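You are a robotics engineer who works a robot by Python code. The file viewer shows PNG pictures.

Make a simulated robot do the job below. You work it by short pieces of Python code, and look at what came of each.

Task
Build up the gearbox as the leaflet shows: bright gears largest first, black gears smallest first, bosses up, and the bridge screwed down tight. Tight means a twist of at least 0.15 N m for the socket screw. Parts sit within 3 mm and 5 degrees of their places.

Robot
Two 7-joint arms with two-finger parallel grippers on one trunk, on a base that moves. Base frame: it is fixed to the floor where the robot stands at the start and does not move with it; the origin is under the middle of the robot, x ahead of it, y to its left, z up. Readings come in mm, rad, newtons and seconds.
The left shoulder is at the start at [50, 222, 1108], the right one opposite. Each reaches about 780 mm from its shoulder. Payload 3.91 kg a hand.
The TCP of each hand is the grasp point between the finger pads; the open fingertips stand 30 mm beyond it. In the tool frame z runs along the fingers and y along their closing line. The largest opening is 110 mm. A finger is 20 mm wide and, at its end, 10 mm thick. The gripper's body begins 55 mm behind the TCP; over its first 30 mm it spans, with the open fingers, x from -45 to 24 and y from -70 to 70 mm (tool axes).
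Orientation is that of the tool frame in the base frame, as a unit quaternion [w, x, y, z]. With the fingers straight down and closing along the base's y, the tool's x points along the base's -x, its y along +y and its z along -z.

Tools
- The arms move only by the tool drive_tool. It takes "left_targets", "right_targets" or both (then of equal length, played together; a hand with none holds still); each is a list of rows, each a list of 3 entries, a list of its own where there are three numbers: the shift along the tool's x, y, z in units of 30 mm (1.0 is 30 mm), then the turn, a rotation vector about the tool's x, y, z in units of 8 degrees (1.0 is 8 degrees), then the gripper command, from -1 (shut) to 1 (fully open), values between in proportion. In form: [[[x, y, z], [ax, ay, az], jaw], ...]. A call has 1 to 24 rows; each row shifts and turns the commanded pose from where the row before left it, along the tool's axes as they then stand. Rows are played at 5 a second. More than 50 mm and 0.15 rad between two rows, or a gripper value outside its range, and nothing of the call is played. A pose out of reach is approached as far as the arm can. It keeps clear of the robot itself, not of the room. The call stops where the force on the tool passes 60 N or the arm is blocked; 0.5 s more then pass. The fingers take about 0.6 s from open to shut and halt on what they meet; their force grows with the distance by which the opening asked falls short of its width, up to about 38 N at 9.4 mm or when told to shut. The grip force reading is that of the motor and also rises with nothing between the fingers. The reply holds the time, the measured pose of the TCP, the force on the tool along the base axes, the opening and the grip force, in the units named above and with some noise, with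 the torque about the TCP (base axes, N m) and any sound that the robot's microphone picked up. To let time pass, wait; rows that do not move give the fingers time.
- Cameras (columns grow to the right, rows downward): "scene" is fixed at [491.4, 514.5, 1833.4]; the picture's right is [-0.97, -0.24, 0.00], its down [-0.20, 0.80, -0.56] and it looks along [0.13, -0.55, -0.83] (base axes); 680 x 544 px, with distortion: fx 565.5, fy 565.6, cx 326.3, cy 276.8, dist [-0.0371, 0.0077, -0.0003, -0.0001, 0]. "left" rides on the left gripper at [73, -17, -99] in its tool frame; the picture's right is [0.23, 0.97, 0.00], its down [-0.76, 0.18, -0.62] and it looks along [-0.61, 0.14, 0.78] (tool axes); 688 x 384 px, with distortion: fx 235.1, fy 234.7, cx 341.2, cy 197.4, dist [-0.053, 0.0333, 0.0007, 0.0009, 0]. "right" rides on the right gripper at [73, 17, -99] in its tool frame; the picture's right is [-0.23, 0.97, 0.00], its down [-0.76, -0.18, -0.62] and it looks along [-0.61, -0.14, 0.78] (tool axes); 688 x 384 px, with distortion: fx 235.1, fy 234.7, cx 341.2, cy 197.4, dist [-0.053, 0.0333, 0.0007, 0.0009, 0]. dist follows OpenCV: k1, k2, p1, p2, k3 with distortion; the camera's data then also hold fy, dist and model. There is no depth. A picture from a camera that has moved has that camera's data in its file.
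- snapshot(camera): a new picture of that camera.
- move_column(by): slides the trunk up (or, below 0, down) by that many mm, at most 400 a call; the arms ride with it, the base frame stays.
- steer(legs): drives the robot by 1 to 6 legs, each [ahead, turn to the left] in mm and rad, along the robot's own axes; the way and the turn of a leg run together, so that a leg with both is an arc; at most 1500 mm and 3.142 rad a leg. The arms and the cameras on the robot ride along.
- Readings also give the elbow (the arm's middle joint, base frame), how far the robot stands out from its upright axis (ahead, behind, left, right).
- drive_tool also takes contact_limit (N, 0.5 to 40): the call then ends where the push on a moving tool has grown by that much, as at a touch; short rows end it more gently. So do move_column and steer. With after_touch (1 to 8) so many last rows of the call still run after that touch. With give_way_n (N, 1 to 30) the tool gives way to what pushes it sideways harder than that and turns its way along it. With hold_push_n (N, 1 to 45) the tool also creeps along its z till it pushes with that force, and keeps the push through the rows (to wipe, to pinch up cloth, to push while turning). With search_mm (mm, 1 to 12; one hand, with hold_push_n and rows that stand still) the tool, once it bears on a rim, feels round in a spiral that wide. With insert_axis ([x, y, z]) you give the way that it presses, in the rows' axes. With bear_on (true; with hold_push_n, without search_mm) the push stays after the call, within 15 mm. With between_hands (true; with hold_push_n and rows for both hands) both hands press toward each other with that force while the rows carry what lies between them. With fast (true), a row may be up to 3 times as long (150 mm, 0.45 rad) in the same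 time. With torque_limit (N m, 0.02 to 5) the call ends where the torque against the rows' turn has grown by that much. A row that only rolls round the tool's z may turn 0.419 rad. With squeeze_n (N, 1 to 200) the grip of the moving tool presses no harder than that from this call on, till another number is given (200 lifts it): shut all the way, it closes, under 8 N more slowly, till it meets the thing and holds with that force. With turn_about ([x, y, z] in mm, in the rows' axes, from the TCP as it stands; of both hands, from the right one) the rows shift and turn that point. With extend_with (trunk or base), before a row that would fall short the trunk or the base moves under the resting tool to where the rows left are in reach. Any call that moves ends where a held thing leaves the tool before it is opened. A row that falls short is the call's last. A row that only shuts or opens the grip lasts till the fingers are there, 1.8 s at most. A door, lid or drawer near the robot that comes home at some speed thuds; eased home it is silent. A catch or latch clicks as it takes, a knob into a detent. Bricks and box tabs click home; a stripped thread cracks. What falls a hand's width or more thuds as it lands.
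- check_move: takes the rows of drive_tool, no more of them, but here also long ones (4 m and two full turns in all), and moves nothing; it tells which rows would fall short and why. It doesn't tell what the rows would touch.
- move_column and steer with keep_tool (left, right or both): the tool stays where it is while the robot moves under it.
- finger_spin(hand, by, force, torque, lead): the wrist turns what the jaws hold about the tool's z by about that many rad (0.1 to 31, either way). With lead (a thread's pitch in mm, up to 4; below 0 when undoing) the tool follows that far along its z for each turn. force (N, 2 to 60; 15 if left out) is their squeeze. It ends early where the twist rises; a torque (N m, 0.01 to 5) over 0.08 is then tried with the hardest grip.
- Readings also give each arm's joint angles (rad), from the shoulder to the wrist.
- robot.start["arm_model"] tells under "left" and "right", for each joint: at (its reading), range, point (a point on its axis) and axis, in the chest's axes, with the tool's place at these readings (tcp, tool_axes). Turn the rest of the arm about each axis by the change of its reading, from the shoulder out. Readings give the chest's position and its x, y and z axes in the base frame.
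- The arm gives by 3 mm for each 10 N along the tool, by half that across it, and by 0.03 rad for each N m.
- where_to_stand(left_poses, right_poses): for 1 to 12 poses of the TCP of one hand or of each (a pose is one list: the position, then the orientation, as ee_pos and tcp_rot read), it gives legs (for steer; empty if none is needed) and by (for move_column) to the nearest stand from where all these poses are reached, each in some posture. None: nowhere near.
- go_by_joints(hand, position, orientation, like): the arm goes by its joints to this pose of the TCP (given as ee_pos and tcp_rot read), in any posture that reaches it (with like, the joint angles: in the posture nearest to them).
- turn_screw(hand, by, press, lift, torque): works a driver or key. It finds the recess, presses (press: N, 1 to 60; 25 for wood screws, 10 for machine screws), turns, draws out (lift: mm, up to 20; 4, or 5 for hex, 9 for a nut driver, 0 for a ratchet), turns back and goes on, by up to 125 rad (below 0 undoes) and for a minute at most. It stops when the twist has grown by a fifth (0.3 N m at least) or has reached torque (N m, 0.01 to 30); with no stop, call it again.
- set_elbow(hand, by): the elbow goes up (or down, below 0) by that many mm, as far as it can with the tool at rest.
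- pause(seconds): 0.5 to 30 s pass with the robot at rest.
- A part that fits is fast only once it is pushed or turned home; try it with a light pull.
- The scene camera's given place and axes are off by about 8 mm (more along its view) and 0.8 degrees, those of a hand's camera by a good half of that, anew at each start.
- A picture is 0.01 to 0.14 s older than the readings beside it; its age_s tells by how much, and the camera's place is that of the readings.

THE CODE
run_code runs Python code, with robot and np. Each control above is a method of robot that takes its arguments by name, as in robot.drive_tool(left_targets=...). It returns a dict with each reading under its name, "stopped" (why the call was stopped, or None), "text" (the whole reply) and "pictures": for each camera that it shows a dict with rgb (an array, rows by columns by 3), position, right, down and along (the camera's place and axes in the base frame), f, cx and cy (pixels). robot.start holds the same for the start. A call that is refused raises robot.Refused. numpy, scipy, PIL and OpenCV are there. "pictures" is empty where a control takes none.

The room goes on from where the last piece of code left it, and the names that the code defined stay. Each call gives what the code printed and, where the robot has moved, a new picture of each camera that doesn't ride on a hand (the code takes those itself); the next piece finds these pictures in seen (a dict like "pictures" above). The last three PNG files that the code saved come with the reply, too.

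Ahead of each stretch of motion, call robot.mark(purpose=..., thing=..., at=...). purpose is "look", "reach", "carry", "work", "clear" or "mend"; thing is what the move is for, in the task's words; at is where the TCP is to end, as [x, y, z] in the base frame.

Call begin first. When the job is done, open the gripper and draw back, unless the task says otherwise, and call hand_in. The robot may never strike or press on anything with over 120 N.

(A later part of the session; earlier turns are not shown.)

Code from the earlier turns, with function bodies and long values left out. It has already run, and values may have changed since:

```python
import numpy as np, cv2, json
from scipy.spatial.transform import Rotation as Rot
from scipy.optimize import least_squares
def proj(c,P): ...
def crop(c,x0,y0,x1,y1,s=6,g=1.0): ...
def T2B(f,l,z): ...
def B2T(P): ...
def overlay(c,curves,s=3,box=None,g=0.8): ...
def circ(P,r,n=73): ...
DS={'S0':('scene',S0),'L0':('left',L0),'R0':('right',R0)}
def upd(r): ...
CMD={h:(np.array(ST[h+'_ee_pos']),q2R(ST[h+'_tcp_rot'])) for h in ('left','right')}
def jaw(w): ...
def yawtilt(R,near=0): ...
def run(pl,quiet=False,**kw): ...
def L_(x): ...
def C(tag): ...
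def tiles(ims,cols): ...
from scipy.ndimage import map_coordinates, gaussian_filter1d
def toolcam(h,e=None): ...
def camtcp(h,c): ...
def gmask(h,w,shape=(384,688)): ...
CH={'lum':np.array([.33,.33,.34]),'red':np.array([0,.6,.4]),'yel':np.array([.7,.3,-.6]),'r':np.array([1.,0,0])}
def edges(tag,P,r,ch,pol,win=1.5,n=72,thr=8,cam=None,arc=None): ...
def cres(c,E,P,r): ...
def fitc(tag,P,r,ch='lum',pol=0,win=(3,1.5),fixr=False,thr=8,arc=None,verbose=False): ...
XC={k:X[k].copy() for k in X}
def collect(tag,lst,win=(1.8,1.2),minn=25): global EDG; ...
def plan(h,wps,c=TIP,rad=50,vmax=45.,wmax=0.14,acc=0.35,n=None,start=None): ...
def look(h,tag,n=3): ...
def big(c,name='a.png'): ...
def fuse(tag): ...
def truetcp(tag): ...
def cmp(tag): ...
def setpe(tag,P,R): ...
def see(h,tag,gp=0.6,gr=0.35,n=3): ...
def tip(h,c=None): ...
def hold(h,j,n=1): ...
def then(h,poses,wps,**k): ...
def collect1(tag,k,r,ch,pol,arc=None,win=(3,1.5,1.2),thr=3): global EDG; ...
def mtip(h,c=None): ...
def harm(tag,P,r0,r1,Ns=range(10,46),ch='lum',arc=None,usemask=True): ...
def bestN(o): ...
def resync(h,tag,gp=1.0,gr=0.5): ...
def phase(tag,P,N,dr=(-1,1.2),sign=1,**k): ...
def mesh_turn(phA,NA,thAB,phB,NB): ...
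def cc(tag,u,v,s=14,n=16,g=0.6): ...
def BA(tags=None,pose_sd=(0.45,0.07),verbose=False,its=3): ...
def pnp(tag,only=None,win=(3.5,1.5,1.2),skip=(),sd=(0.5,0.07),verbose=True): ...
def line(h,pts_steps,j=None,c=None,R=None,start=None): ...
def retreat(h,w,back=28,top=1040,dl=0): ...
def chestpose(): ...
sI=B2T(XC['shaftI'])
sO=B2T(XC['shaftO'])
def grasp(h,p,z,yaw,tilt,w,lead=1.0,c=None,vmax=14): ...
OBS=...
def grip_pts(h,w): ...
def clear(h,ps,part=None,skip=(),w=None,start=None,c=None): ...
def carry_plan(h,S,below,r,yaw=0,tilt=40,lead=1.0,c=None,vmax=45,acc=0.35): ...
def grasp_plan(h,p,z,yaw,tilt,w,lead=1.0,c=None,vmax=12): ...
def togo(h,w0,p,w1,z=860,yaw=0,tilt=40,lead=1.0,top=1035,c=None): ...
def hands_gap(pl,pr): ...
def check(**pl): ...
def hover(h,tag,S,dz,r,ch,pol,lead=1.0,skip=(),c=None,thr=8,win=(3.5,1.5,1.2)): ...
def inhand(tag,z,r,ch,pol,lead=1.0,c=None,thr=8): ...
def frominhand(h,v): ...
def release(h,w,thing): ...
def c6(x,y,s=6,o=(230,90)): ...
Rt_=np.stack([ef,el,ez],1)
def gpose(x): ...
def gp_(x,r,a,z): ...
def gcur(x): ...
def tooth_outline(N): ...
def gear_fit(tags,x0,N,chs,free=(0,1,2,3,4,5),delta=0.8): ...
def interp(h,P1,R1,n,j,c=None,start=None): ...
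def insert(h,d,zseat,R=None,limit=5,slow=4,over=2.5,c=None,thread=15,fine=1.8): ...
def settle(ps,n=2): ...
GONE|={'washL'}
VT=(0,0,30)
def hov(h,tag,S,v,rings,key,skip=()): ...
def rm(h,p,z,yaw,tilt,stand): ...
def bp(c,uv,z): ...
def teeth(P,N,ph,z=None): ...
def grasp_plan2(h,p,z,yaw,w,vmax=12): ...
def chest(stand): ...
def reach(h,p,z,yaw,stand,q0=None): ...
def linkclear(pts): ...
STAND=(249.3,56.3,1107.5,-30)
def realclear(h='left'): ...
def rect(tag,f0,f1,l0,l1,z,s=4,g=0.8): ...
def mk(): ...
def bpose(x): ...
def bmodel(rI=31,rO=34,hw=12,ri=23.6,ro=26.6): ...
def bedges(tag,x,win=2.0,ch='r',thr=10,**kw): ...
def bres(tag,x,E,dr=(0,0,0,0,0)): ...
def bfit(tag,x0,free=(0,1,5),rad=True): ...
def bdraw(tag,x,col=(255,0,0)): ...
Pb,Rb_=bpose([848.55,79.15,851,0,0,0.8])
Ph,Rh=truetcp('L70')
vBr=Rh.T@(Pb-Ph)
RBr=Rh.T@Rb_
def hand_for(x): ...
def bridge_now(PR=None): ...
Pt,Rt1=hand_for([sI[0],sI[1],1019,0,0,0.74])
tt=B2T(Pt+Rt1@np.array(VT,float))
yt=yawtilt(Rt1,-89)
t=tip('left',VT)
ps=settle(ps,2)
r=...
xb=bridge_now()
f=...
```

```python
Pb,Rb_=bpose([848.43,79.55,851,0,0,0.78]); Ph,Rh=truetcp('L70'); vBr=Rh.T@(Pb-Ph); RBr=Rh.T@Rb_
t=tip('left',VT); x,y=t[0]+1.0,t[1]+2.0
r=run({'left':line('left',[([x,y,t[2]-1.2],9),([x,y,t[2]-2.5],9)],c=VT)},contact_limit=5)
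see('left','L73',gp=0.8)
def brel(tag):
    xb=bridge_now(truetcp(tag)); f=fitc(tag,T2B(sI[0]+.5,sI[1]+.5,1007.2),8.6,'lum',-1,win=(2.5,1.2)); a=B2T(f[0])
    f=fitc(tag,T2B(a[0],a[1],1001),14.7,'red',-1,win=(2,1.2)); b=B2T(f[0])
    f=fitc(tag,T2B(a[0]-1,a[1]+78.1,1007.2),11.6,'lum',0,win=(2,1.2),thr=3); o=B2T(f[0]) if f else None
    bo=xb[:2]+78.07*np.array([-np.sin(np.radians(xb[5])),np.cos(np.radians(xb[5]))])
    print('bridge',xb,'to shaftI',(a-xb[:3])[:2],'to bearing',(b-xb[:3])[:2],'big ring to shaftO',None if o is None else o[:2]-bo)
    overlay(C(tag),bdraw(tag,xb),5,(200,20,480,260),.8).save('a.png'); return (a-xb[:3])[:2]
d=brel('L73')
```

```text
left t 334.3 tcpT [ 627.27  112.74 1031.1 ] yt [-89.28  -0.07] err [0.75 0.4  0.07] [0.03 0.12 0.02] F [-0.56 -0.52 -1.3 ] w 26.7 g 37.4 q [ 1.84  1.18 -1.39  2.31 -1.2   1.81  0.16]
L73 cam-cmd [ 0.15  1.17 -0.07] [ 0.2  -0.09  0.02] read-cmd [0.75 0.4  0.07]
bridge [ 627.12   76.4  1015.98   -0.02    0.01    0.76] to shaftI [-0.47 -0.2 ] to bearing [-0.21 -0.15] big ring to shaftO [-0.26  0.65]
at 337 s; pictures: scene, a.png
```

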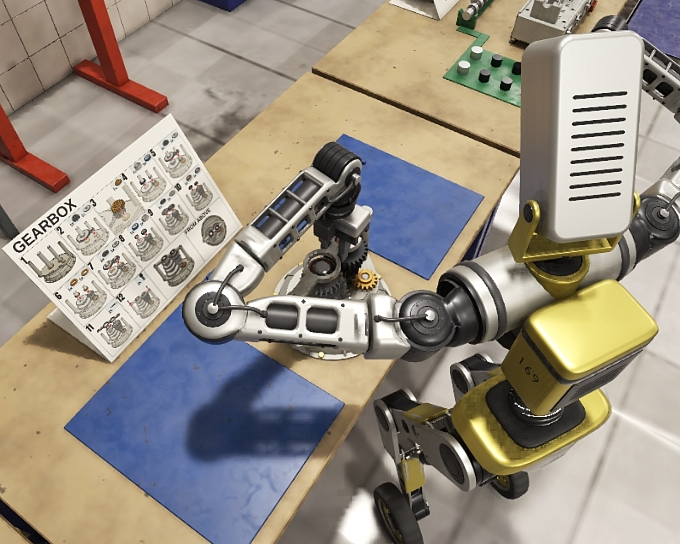

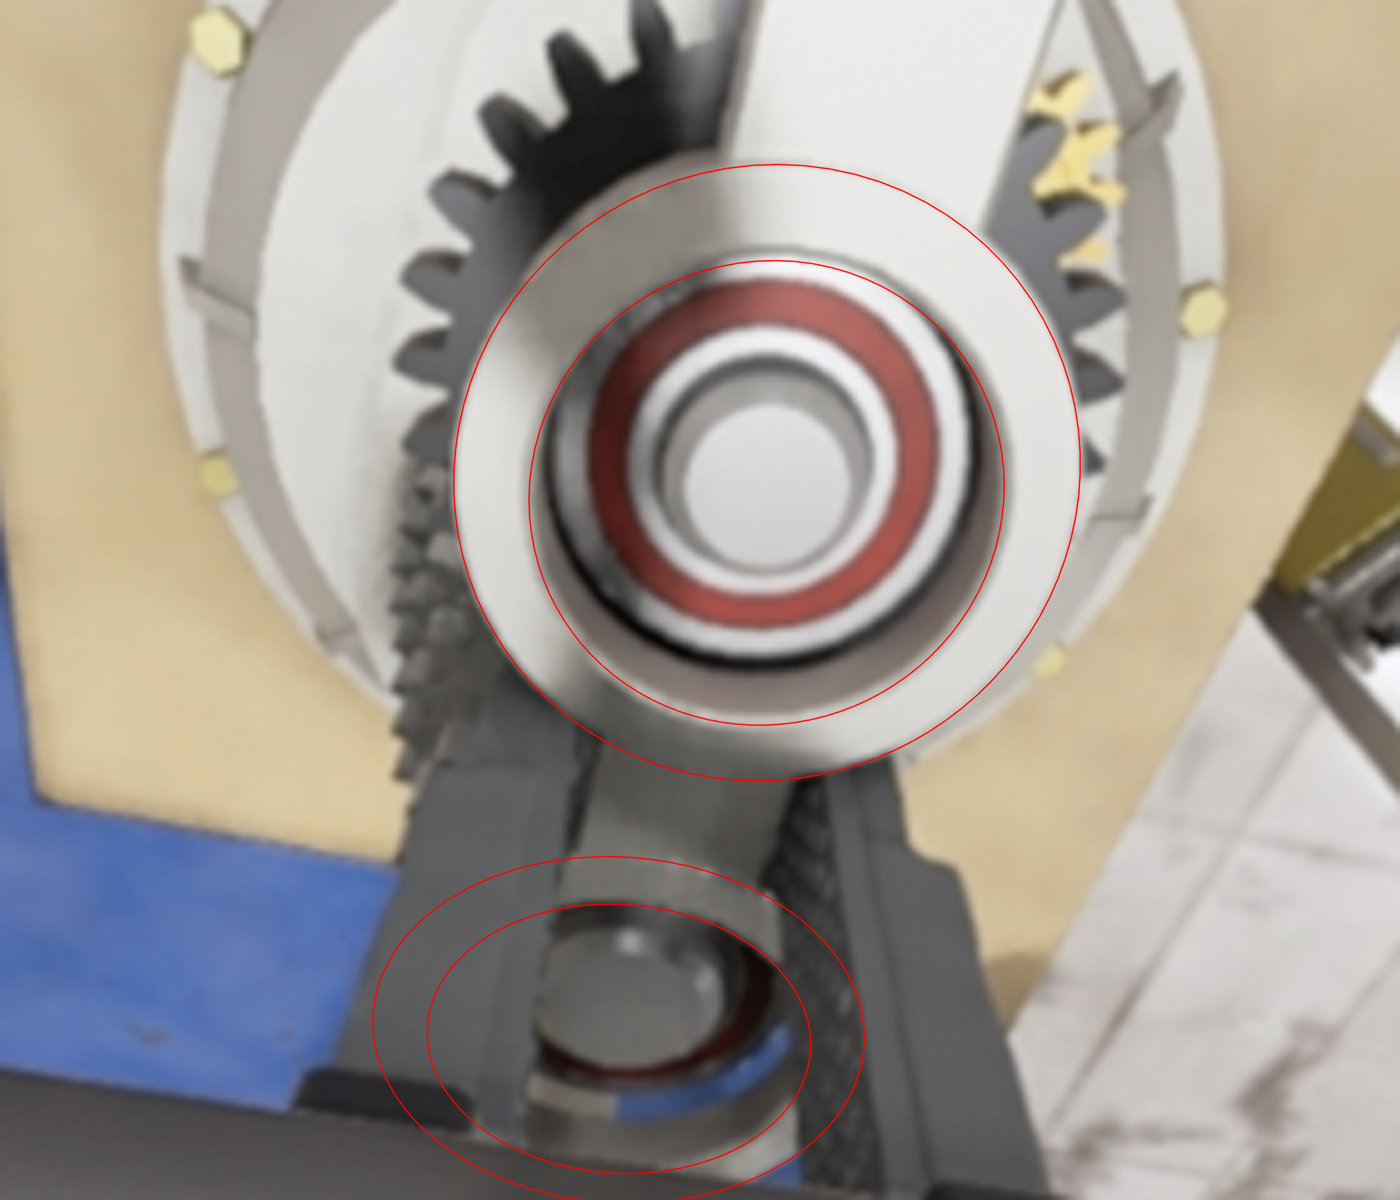

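```python
t=tip('left',VT); x,y=t[0]-0.35,t[1]-0.05; zs=t[2]-(1016-1003.1); print(t,zs)
ps=settle(line('left',[([x,y,t[2]-1],9),([x,y,zs-3],1.7)],c=VT),2)
r=run({'left':ps},contact_limit=8); print(mtip('left',VT),r.get('left_mean force'),r['left_torque'])
see('left','L74',gp=0.8); d=brel('L74')
```

```text
[ 626.89  113.   1001.03] 988.1306684463647
STOPPED: stopped in row 12 (left hand): the force on the tool changed by as much as was asked; the commanded pose now lies on the row's line, as far along as the tool got
left t 341.9 tcpT [ 626.27  112.27 1018.7 ] yt [-89.22  -0.09] err [0. 0. 0.] [0. 0. 0.] F [ 0.71 -0.49  0.2 ] w 26.7 g 38.1 q [ 1.81  1.19 -1.4   2.33 -1.23  1.79  0.16]
[626.3  112.32 988.7 ] [1.1, -1.39, 7.25] [0.02, 0.04, 0.03]
L74 cam-cmd [-0.48  1.35 -1.35] [0.02 0.09 0.01] read-cmd [0. 0. 0.]
bridge [ 626.38   76.25 1003.09    0.01   -0.03    0.84] to shaftI [-0.04 -0.06] to bearing [ 0.12 -0.1 ] big ring to shaftO [0.18 0.66]
at 345 s; pictures: scene, a.png
```

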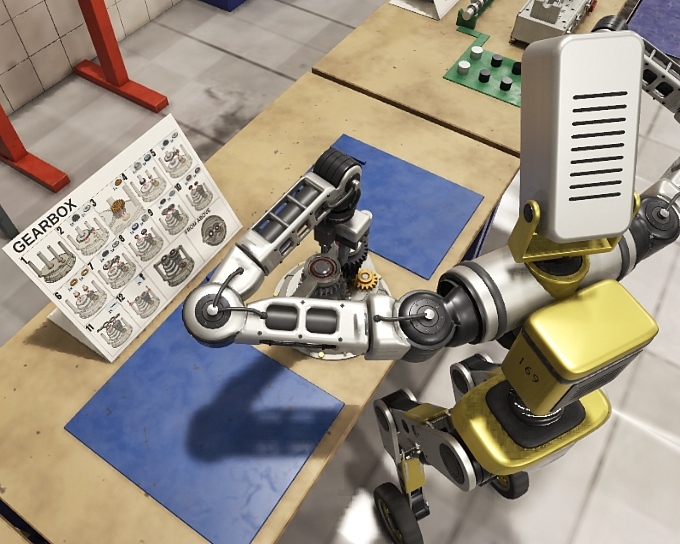

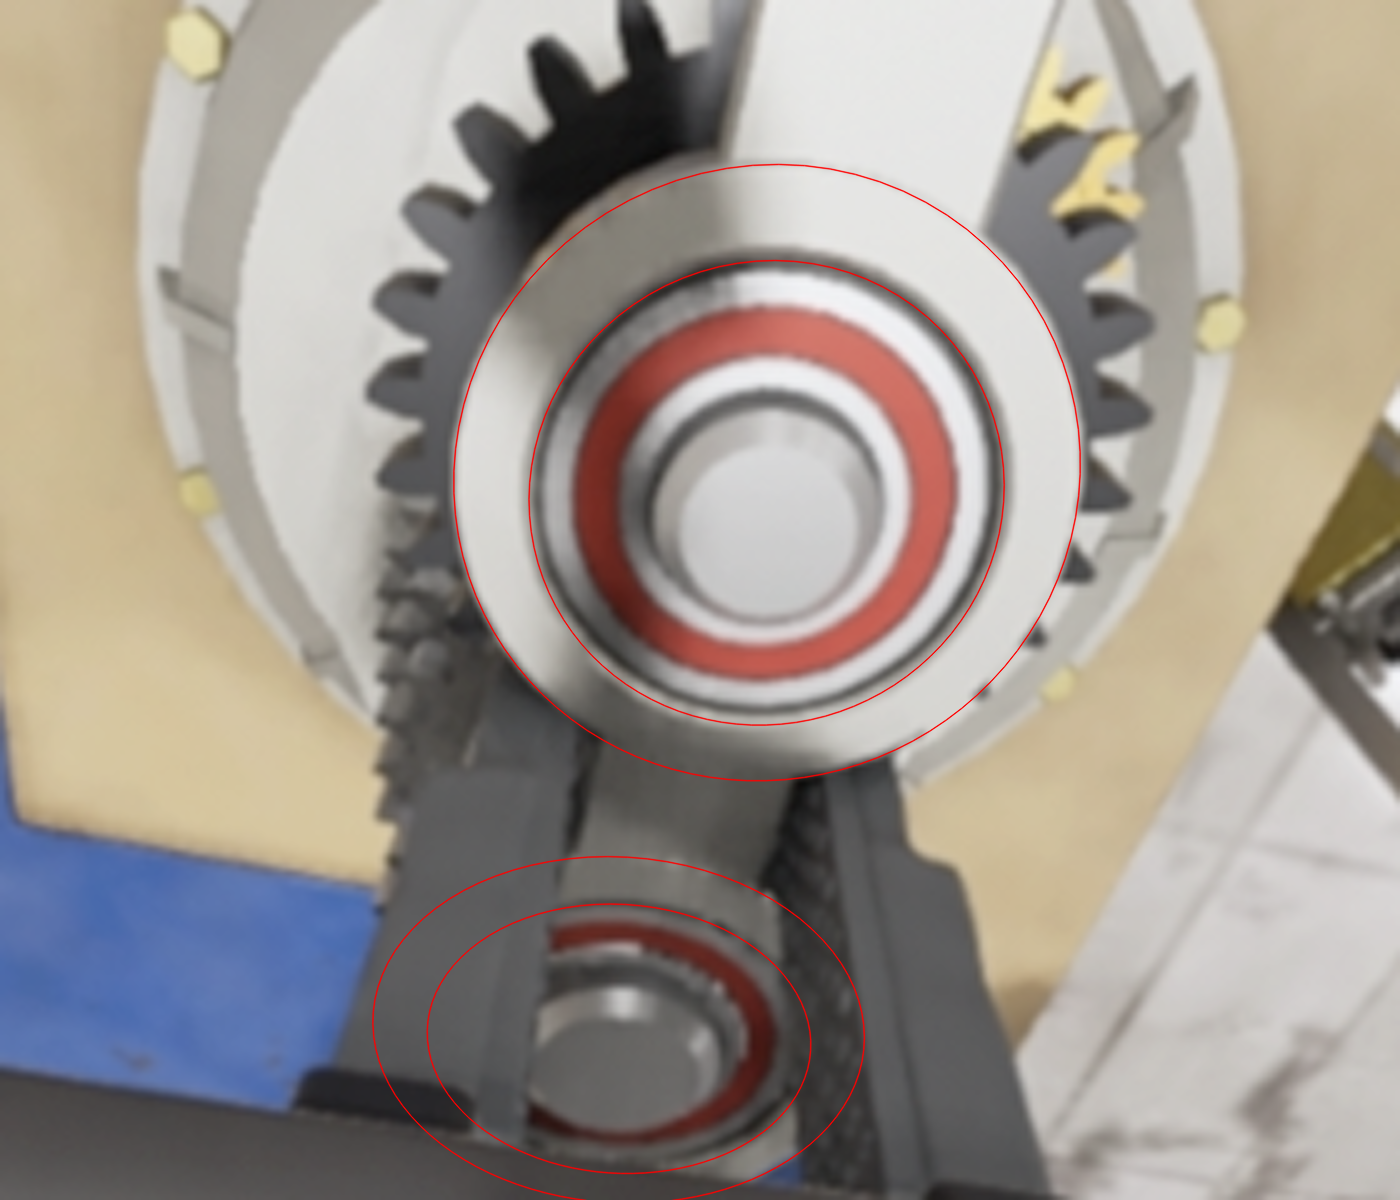

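```python
ims=[]
for k in ('scr2','scr1'):
    for tg in ('R34','R36'):
        uv=proj(C(tg),XC[k]); x,y=int(uv[0]),int(uv[1]); ims.append(crop(DS[tg][1],x-40,max(y-40,0),x+40,max(y-40,0)+80,9,0.8))
tiles(ims,2).save('a.png')
for k in ('scr2','scr1'):
    for z in (852,855,858,861,864):
        o=[]
        for tg in ('R34','R35','R36'):
            c=C(tg); uv0={'scr2':{'R34':(328,71),'R35':(326.5,92.2),'R36':(326.5,92.2)},'scr1':{'R34':(425.5,44),'R35':(457,57.3),'R36':(457,57.3)}}[k][tg]
            f=fitc(tg,T2B(*bp(c,uv0,z)),7.3*(991-z)/(991-856),'b',1,win=(1.5,1.0),arc=(60,300))
            o.append(None if not f else np.round(np.r_[B2T(f[0])[:2],f[1],f[3]],2))
        print(k,z,*o)
print([ (t,B2T(C(t)['position'])) for t in ('R34','R36')])
```

```text
scr2 852 [857.91 -87.31   6.96   0.08] [857.73 -86.78   7.28   0.2 ] [857.77 -86.88   7.28   0.22]
scr2 855 [858.38 -87.57   6.81   0.1 ] [858.42 -87.14   7.07   0.2 ] [858.45 -87.25   7.07   0.23]
scr2 858 [858.85 -87.82   6.66   0.1 ] [859.1  -87.5    6.86   0.2 ] [859.12 -87.58   6.88   0.18]
scr2 861 [859.31 -88.08   6.51   0.1 ] [859.76 -87.87   6.67   0.17] [859.82 -88.01   6.74   0.31]
scr2 864 [859.78 -88.35   6.36   0.09] [859.2  -88.55   6.91   0.24] [859.33 -88.68   6.93   0.25]
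scr1 852 [ 858.44 -138.82    6.93    0.13] [ 858.01 -139.31    6.97    0.14] [ 857.95 -139.4     6.95    0.12]
scr1 855 [ 858.9  -137.98    6.78    0.13] [ 858.73 -138.16    6.79    0.14] [ 858.64 -138.25    6.76    0.12]
scr1 858 [ 859.35 -137.14    6.62    0.12] [ 859.37 -136.99    6.58    0.15] [ 859.31 -137.1     6.55    0.12]
scr1 861 [ 859.8  -136.29    6.47    0.12] [ 860.11 -135.84    6.4     0.11] [ 859.99 -135.95    6.35    0.12]
scr1 864 [ 860.26 -135.44    6.33    0.14] [ 860.64 -134.36    5.85    0.1 ] None
[('R34', array([879.7 , -99.35, 991.89])), ('R36', array([881.47, -99.64, 955.86]))]
at 345 s; pictures: a.png
```

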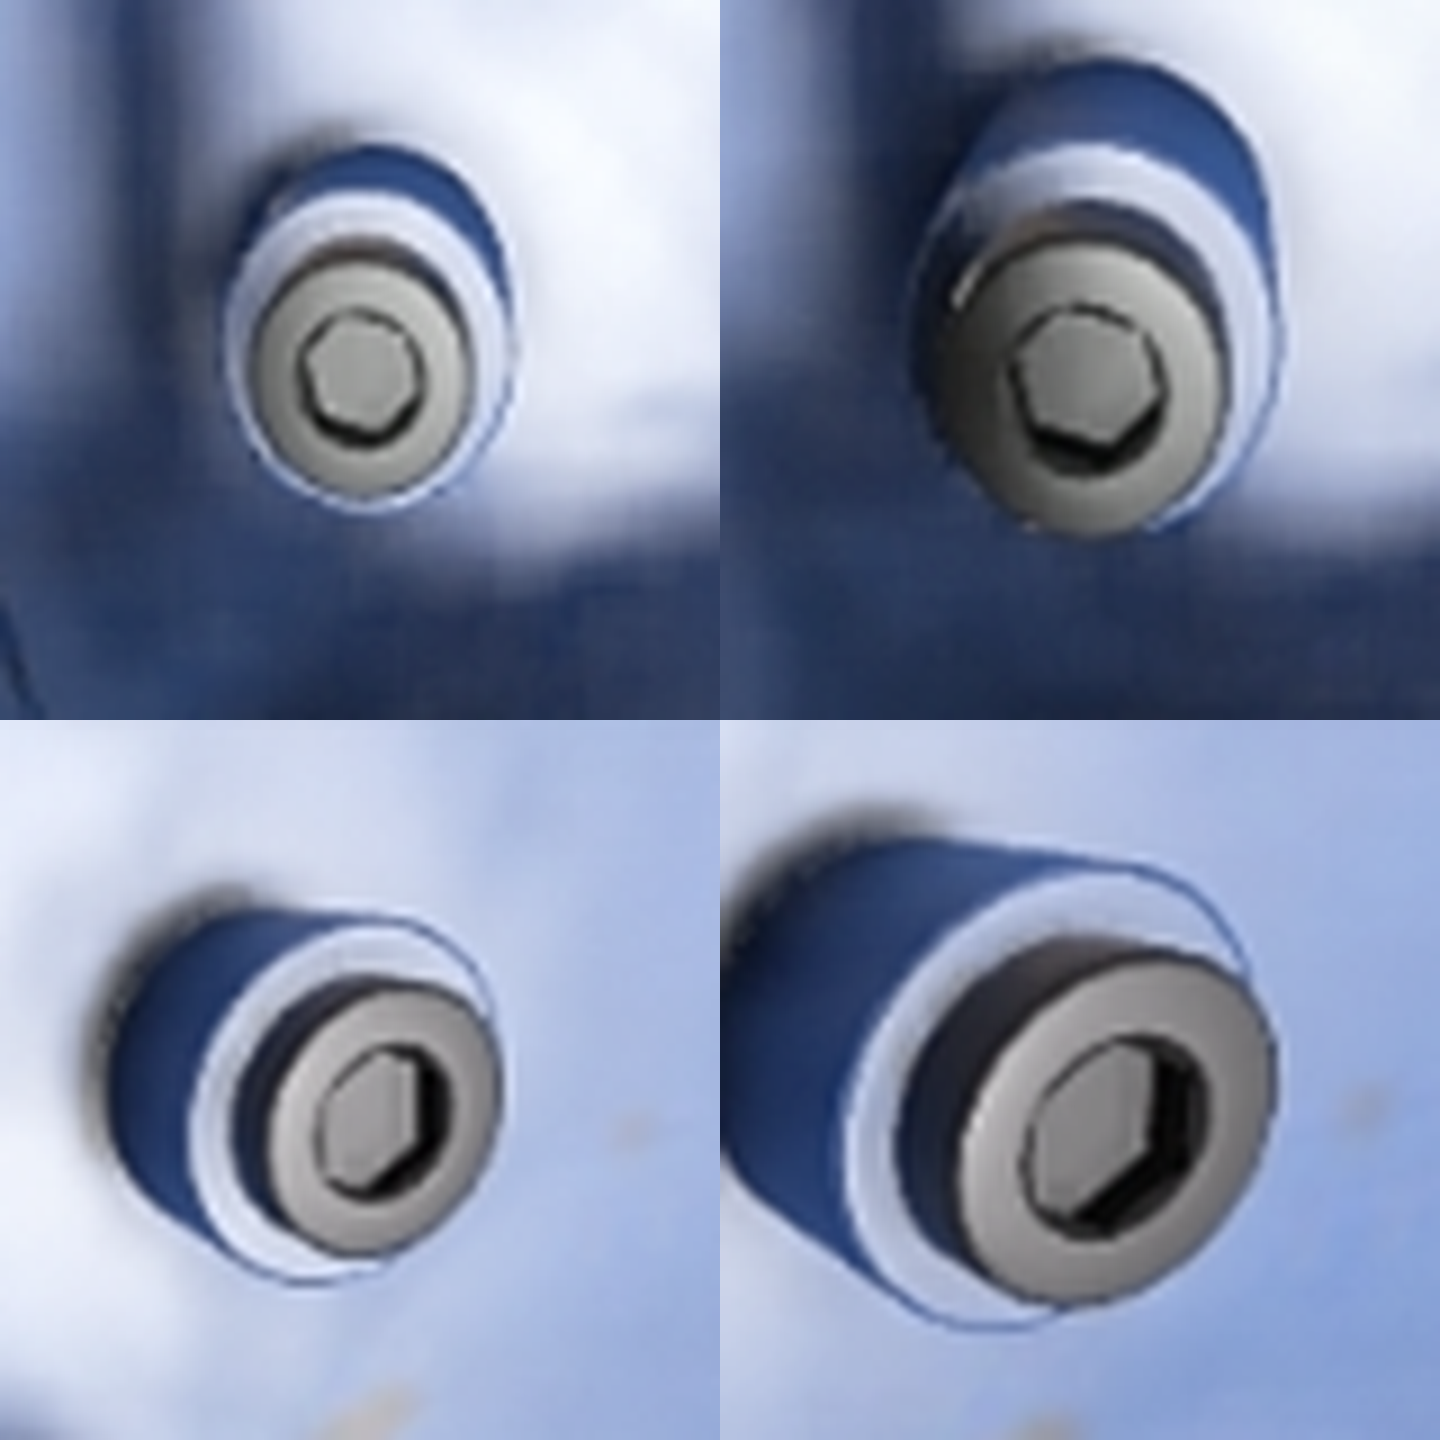

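```python
import cv2
def ov(tg,k,cs,s=9):
    uv=proj(C(tg),T2B(*k)); x,y=int(uv[0]),int(uv[1]); y0=max(y-40,0)
    return overlay(C(tg),cs,s,(x-45,y0,x+35,y0+80),0.8)
s1=np.array([859.5,-136.8,858.5]); s2=np.array([859.0,-87.7,858.5])
ims=[]
for s_ in (s2,s1):
    cs=[(circ(T2B(*s_),6.5),(255,0,0)),(circ(T2B(s_[0],s_[1],850.5),6.5),(255,255,0)),(circ(T2B(s_[0],s_[1],850.5),9),(0,255,0)),(circ(T2B(s_[0],s_[1],824),9),(0,255,255))]
    for tg in ('R34','R36'): ims.append(ov(tg,s_,cs))
tiles(ims,2).save('a.png')
```

```text
at 345 s; pictures: a.png
```

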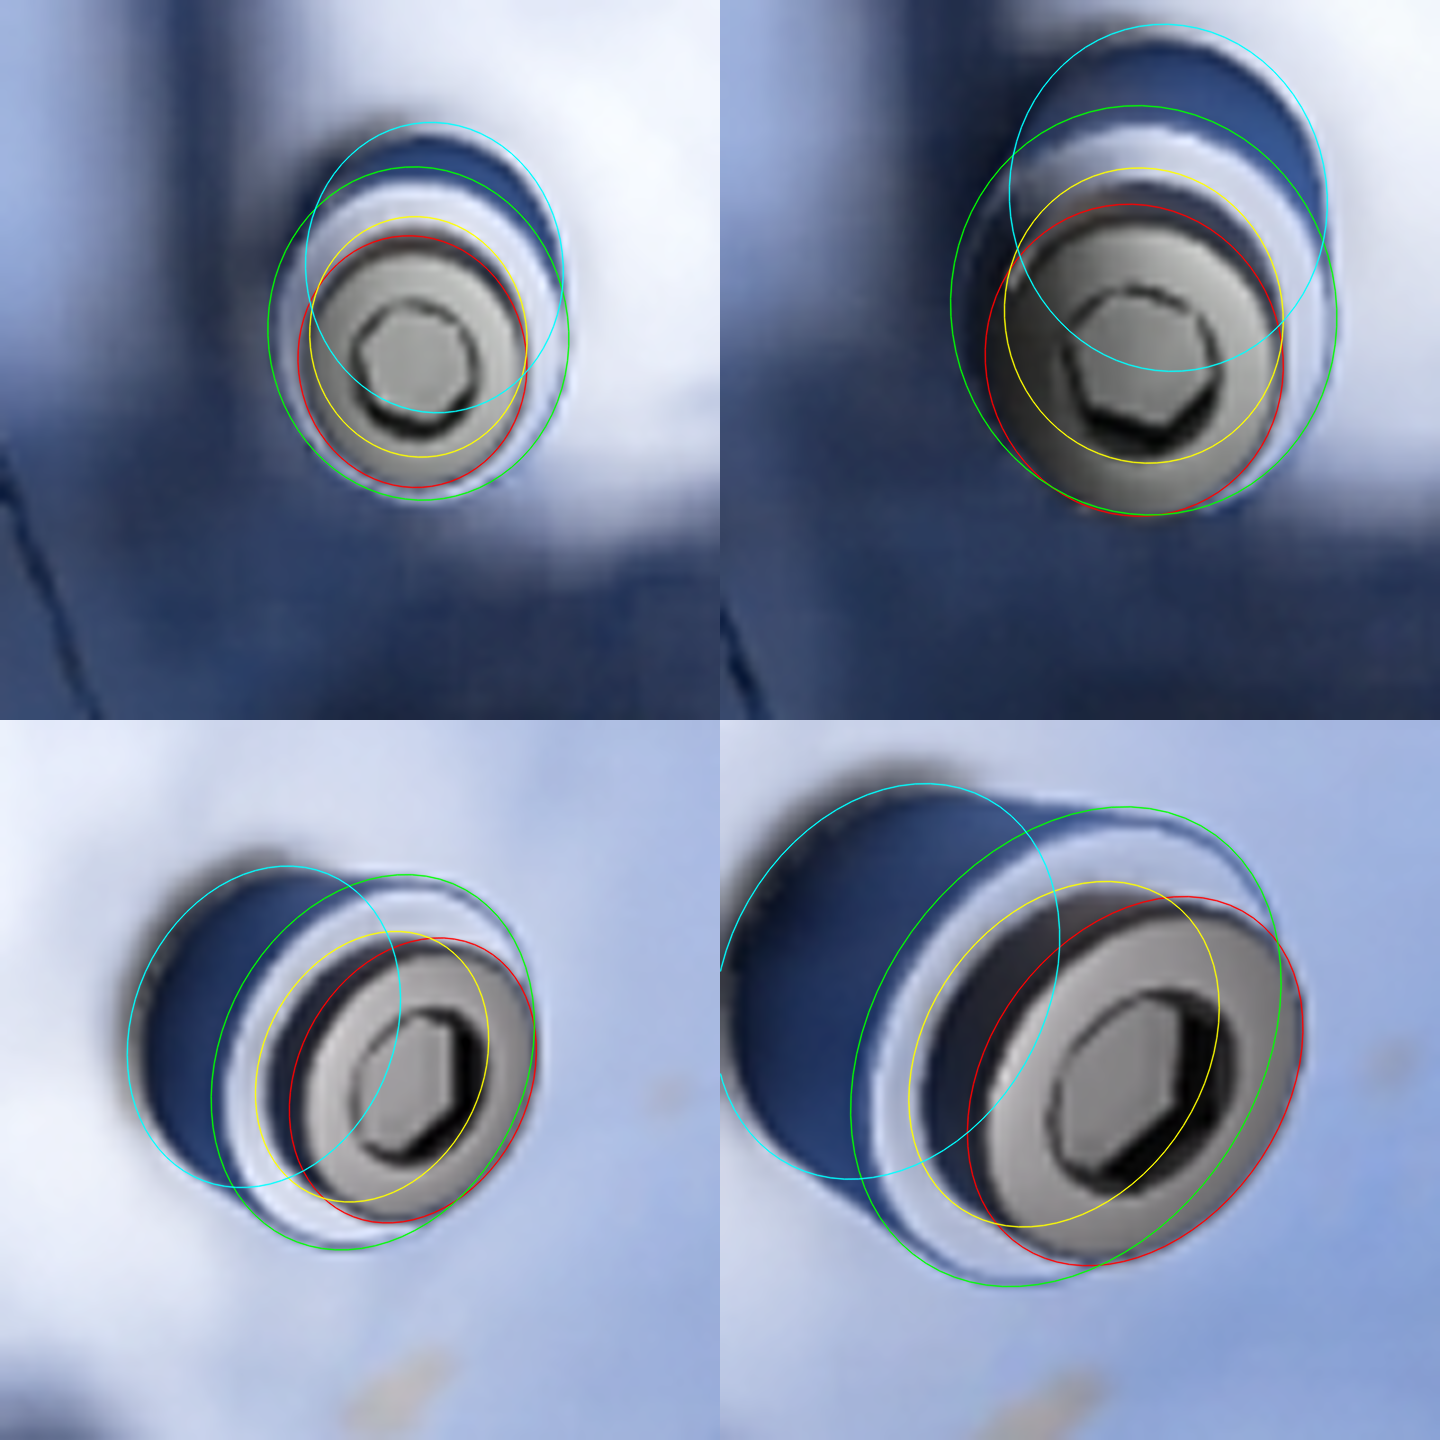

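```python
for k,(l_,r_) in {'brA':(2.3,14),'brB':(75.2,31),'brC':(153.3,34),'brD':(239.3,14)}.items(): OBS[k]=[625.5,l_,r_,1003.2]
p=s2
def mk():
    t=tip('left',VT)
    return plan('left',[[t[0],t[1],1036,-89,0,jaw(46)],[760,0,1020,-55,0,jaw(28)],[p[0],p[1],945,-30,0,jaw(28)],[p[0],p[1],880,-30,0,jaw(28)]],VT,rad=[20,55,35],vmax=42)
ps=mk(); clear('left',ps,c=VT)
for s_ in (s2,s1):
    q,e,m,pts=reach('left',s_,852,-30,STAND); print(q,e,m,np.round(pts[3]),linkclear(pts))
if check(left=ps+plan('left',[[p[0],p[1],851,-30,0,jaw(28)]],VT,start=ps[-1][:2])):
    release('left',46,'bridge')
    robot.mark(purpose='reach',thing='first socket screw',at=L_(T2B(p[0],p[1],882.3)))
    r=run({'left':mk()}); realclear()
    see('left','L75'); big(DS['L75'][1],'b.png')
    cs=[]
    for s_ in (s1,s2): cs+=[(circ(T2B(s_[0],s_[1],859.3),6.5),(255,0,0)),(circ(T2B(s_[0],s_[1],851.3),8.7),(0,255,0))]
    overlay(C('L75'),cs,7,(280,80,480,210),.8).save('a.png')
```

```text
left 13 rows; clearance [('B4', 1.1, 0), ('W4', 1.1, 0), ('brB', 3.8, 1), ('brC', 4.1, 0)]
[ 1.56  0.33 -1.7   0.82 -1.49  1.46  0.49] 0.0031423523237898853 0.5434811153031605 [ 692.  146. 1101.] 95.1467323500116
[ 1.55  0.04 -1.76  0.39 -1.4   1.47  0.34] 0.002742228801297943 0.35744012256361296 [ 659.   69. 1096.] 90.02044789811012
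every row is in reach
left t 350.7 tcpT [858.72 -88.11 910.6 ] yt [-30.16   0.01] err [-0.28 -0.41  0.6 ] [ 0.22 -0.13 -0.16] F [0.46 0.49 0.4 ] w 27.6 g 0.2 q [ 1.57  0.35 -1.6   0.85 -1.56  1.55  0.51]
elbow [ 694.  149. 1106.] [ 693.  150. 1105.] wrist [ 858.  -88. 1101.] link axis to posts 99
L75 cam-cmd [0.12 1.44 0.46] [ 0.09 -0.14 -0.19] read-cmd [-0.28 -0.41  0.6 ]
at 351 s; pictures: scene, b.png, a.png
```

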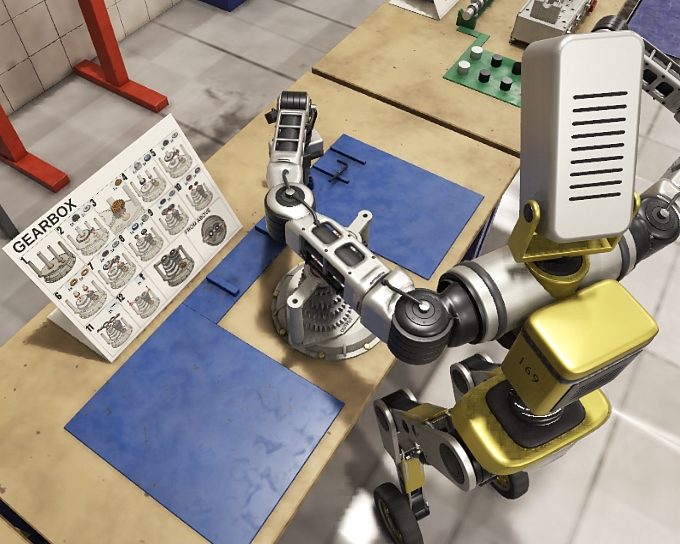

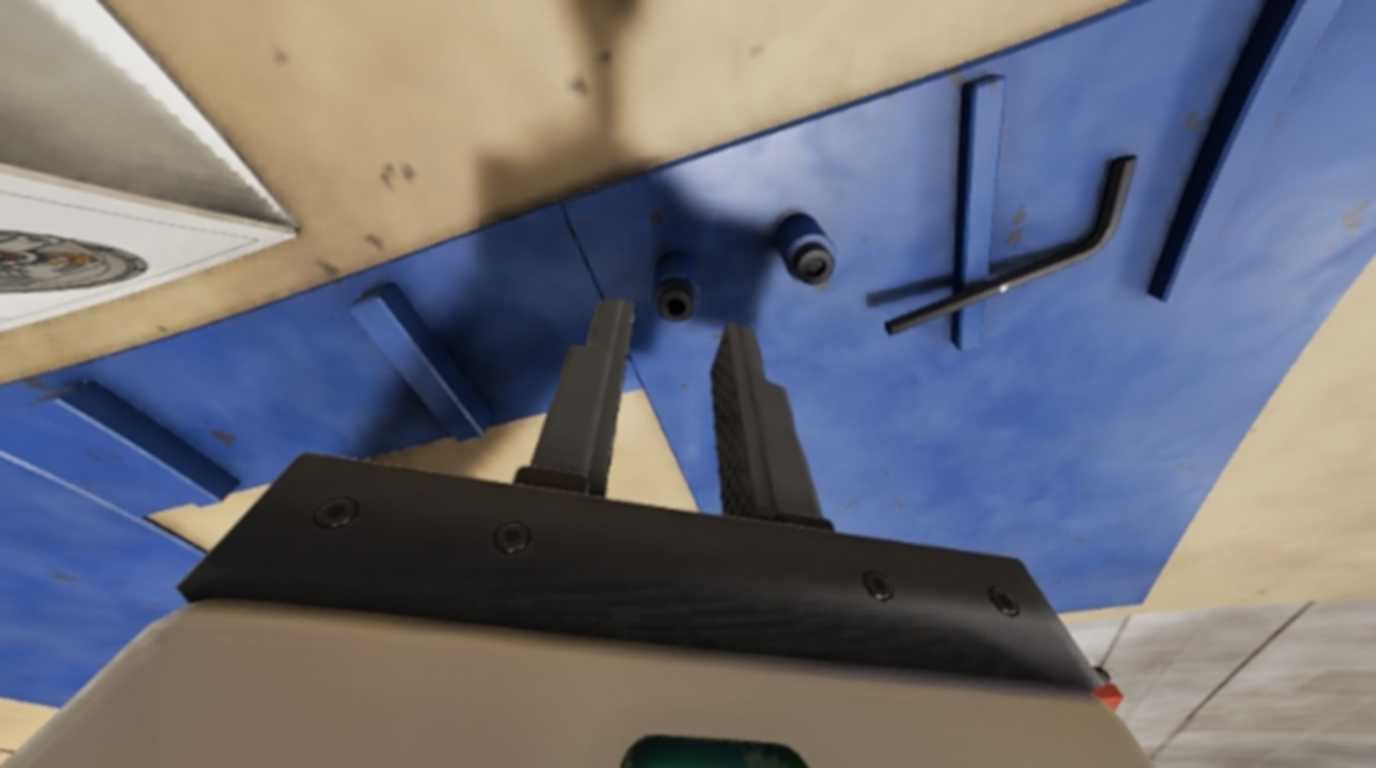

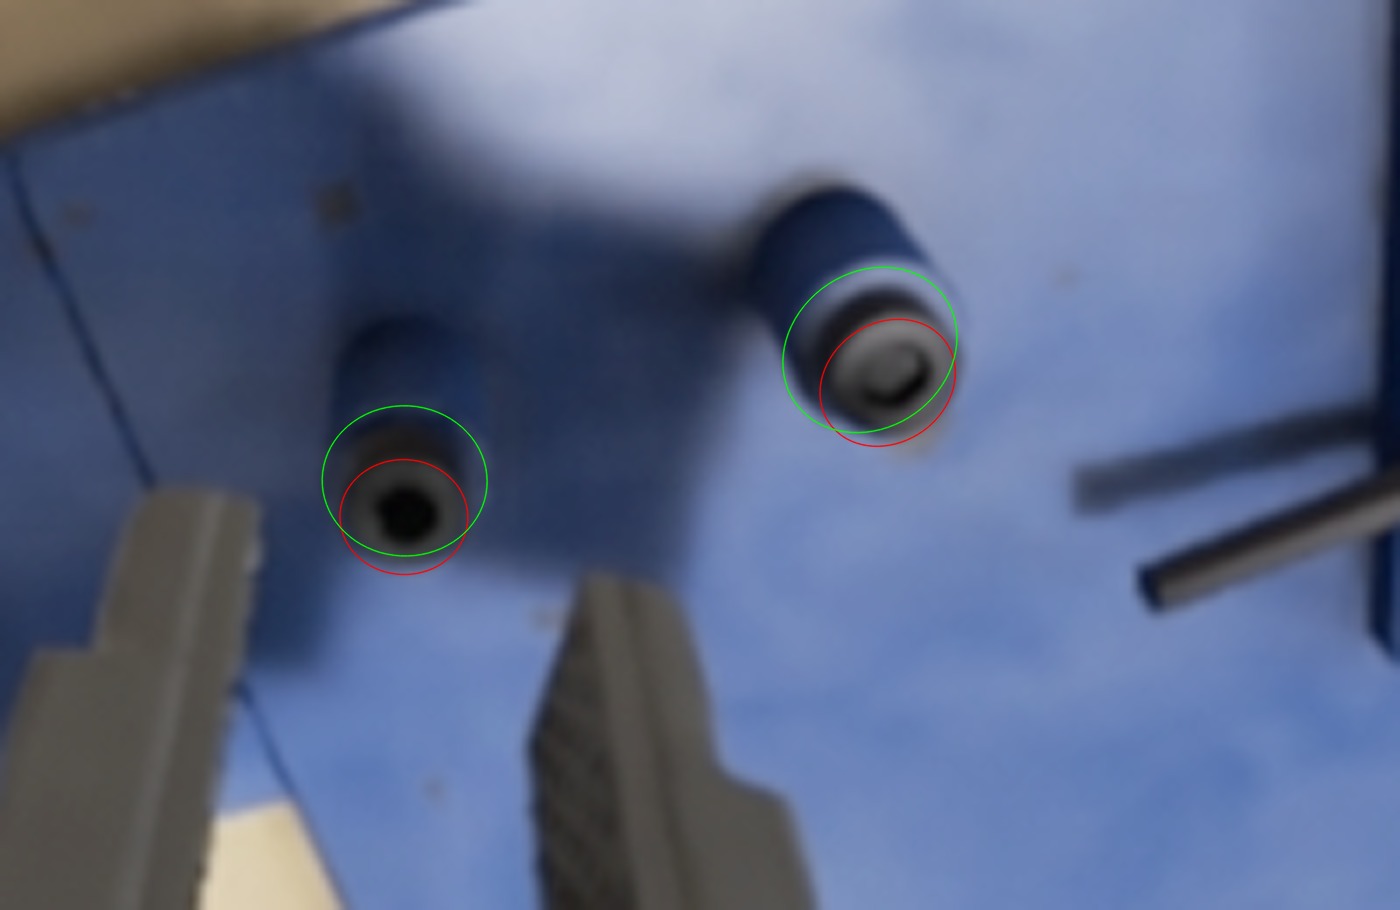

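```python
ps=settle(plan('left',[[859.4,-88.0,852.3,-30,0,jaw(28)]],VT,vmax=10),1)
r=run({'left':ps}); realclear()
see('left','L76'); t=tip('left',VT); print(t, mtip('left',VT))
cs=[]
for s_ in (s1,s2): cs+=[(circ(T2B(s_[0],s_[1],859),6.5),(255,0,0)),(circ(T2B(s_[0],s_[1],851),8.5),(0,255,0))]
cs+=[(circ(T2B(t[0],t[1],859),3.6),(255,255,0))]
overlay(C('L76'),cs,8,(280,110,460,230),.6).save('a.png')
```

```text
left t 352.1 tcpT [860.5  -89.49 882.7 ] yt [-30.16   0.01] err [ 1.1  -1.49  0.4 ] [ 0.22 -0.13 -0.16] F [-0.46 -0.49  0.6 ] w 27.6 g 0.0 q [ 1.52  0.33 -1.61  0.82 -1.57  1.5   0.5 ]
elbow [ 692.  145. 1092.] [ 692.  148. 1093.] wrist [ 859.  -90. 1072.] link axis to posts 87
L76 cam-cmd [-0.52 -0.76 -1.59] [ 0.12 -0.19 -0.11] read-cmd [ 1.1  -1.49  0.4 ]
[859.6  -88.64 851.94] [860.57 -89.37 852.7 ]
at 352 s; pictures: scene, a.png
```

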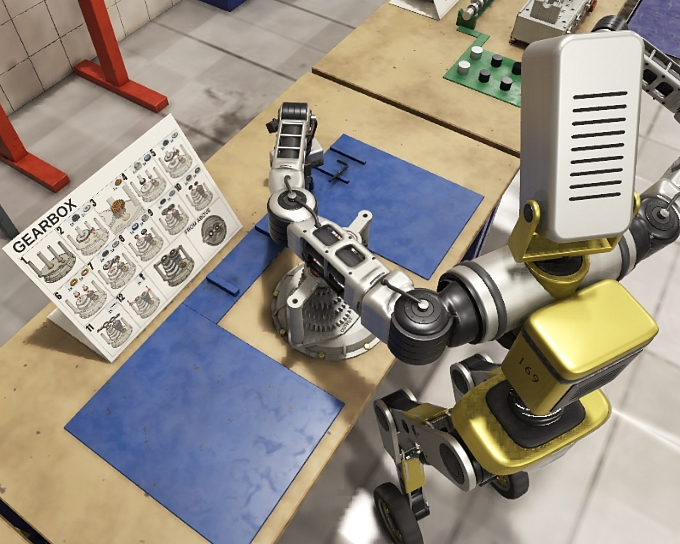

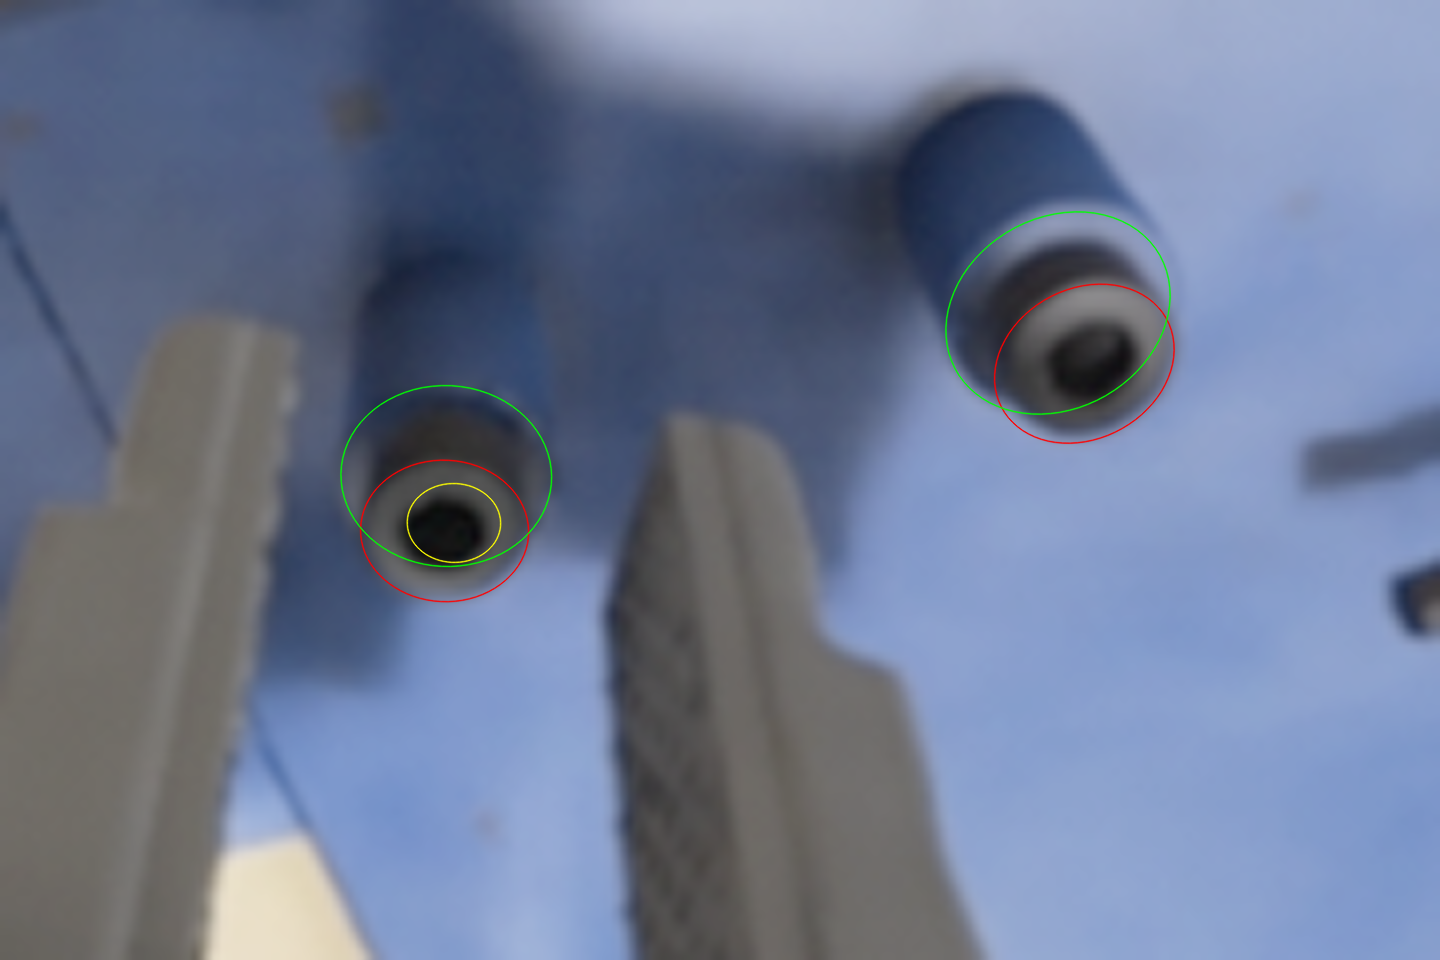

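```python
ps=line('left',[([859.1,-87.85,852.2],9)],c=VT); ps=ps+[ps[-1]]
ps+= [ps[-1][:2]+(-1.,ps[-1][3])]*2
r=run({'left':ps}); print(r['left_torque'])
see('left','L77'); t=tip('left',VT); print(t, mtip('left',VT))
cs=[]
for s_ in (s1,s2): cs+=[(circ(T2B(s_[0],s_[1],859),6.5),(255,0,0)),(circ(T2B(s_[0],s_[1],851),8.5),(0,255,0))]
cs+=[(circ(T2B(t[0],t[1],859),3.6),(255,255,0))]
overlay(C('L77'),cs,8,(280,110,460,230),.6).save('a.png')
```

```text
left t 353.4 tcpT [857.51 -87.7  882.1 ] yt [-30.05   0.04] err [-1.56  0.18 -0.1 ] [-0.4   0.2  -0.01] F [ 0.36 -0.4   0.4 ] w 12.0 g 37.7 q [ 1.52  0.34 -1.6   0.83 -1.57  1.5   0.49]
[0.0, -0.03, 0.0]
L77 cam-cmd [ 1.43  1.05 -0.34] [-0.3   0.25 -0.07] read-cmd [-1.56  0.18 -0.1 ]
[859.02 -87.55 852.07] [857.43 -87.88 852.1 ]
at 353 s; pictures: scene, a.png
```

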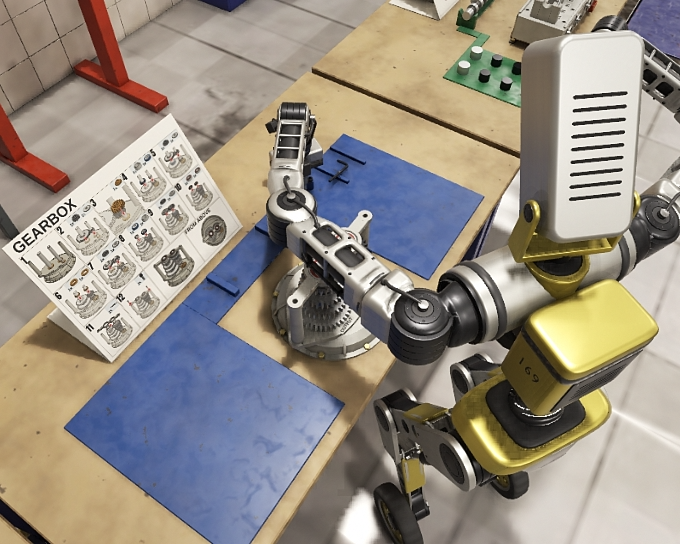

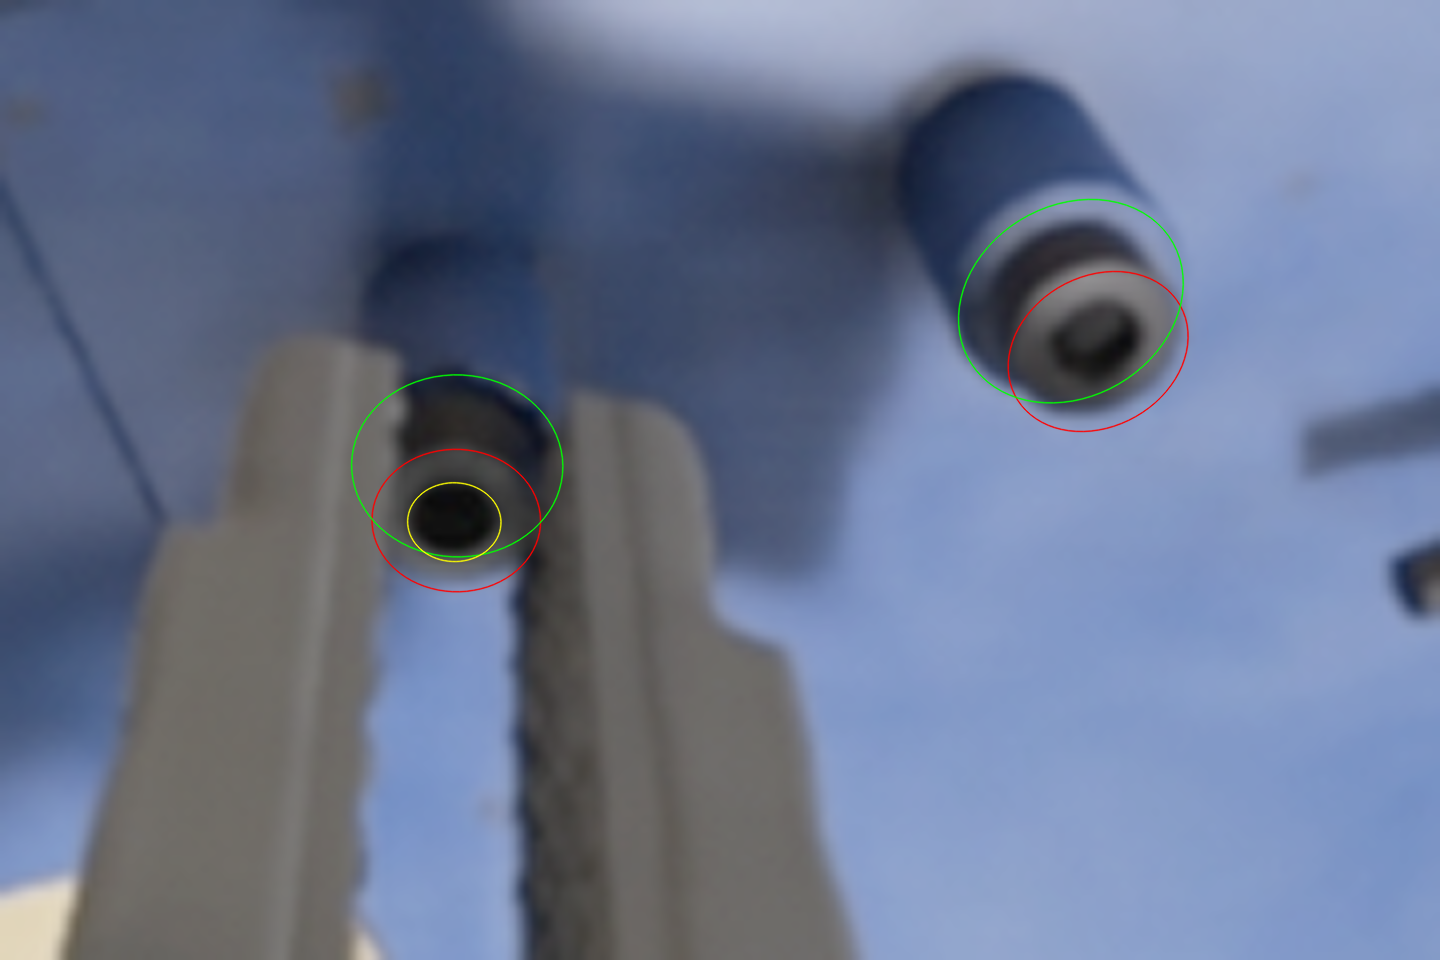

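```python
robot.mark(purpose='carry',thing='first socket screw',at=L_(T2B(626.9,2.3,1047)))
t=tip('left',VT)
ps=plan('left',[[t[0],t[1],t[2]+36,-30,0,-1]],VT,vmax=7,acc=0.3)
r=run({'left':ps}); print(r['left_torque'])
see('left','L78'); t=tip('left',VT)
def scr_draw(t,L=25,dx=(0,0)):
    return [(circ(T2B(t[0]+dx[0],t[1]+dx[1],t[2]+7),6.5),(255,0,0)),(circ(T2B(t[0]+dx[0],t[1]+dx[1],t[2]-1),6.5),(255,255,0)),(circ(T2B(t[0]+dx[0],t[1]+dx[1],t[2]-1-L),4),(0,255,0))]
tiles([overlay(C('L78'),[],10,(300,110,380,200),.5),overlay(C('L78'),scr_draw(t),10,(300,110,380,200),.5)],2).save('a.png')
```

```text
left t 355.3 tcpT [858.74 -87.57 918.3 ] yt [-30.05   0.04] err [-0.28 -0.03  0.23] [-0.33  0.14 -0.05] F [ 0.95  0.03 -0.1 ] w 12.0 g 38.2 q [ 1.58  0.34 -1.59  0.84 -1.55  1.56  0.5 ]
[-0.08, 0.03, 0.01]
L78 cam-cmd [-0.92  0.92  0.15] [-0.2   0.23 -0.06] read-cmd [-0.28 -0.03  0.23]
at 355 s; pictures: scene, a.png
```

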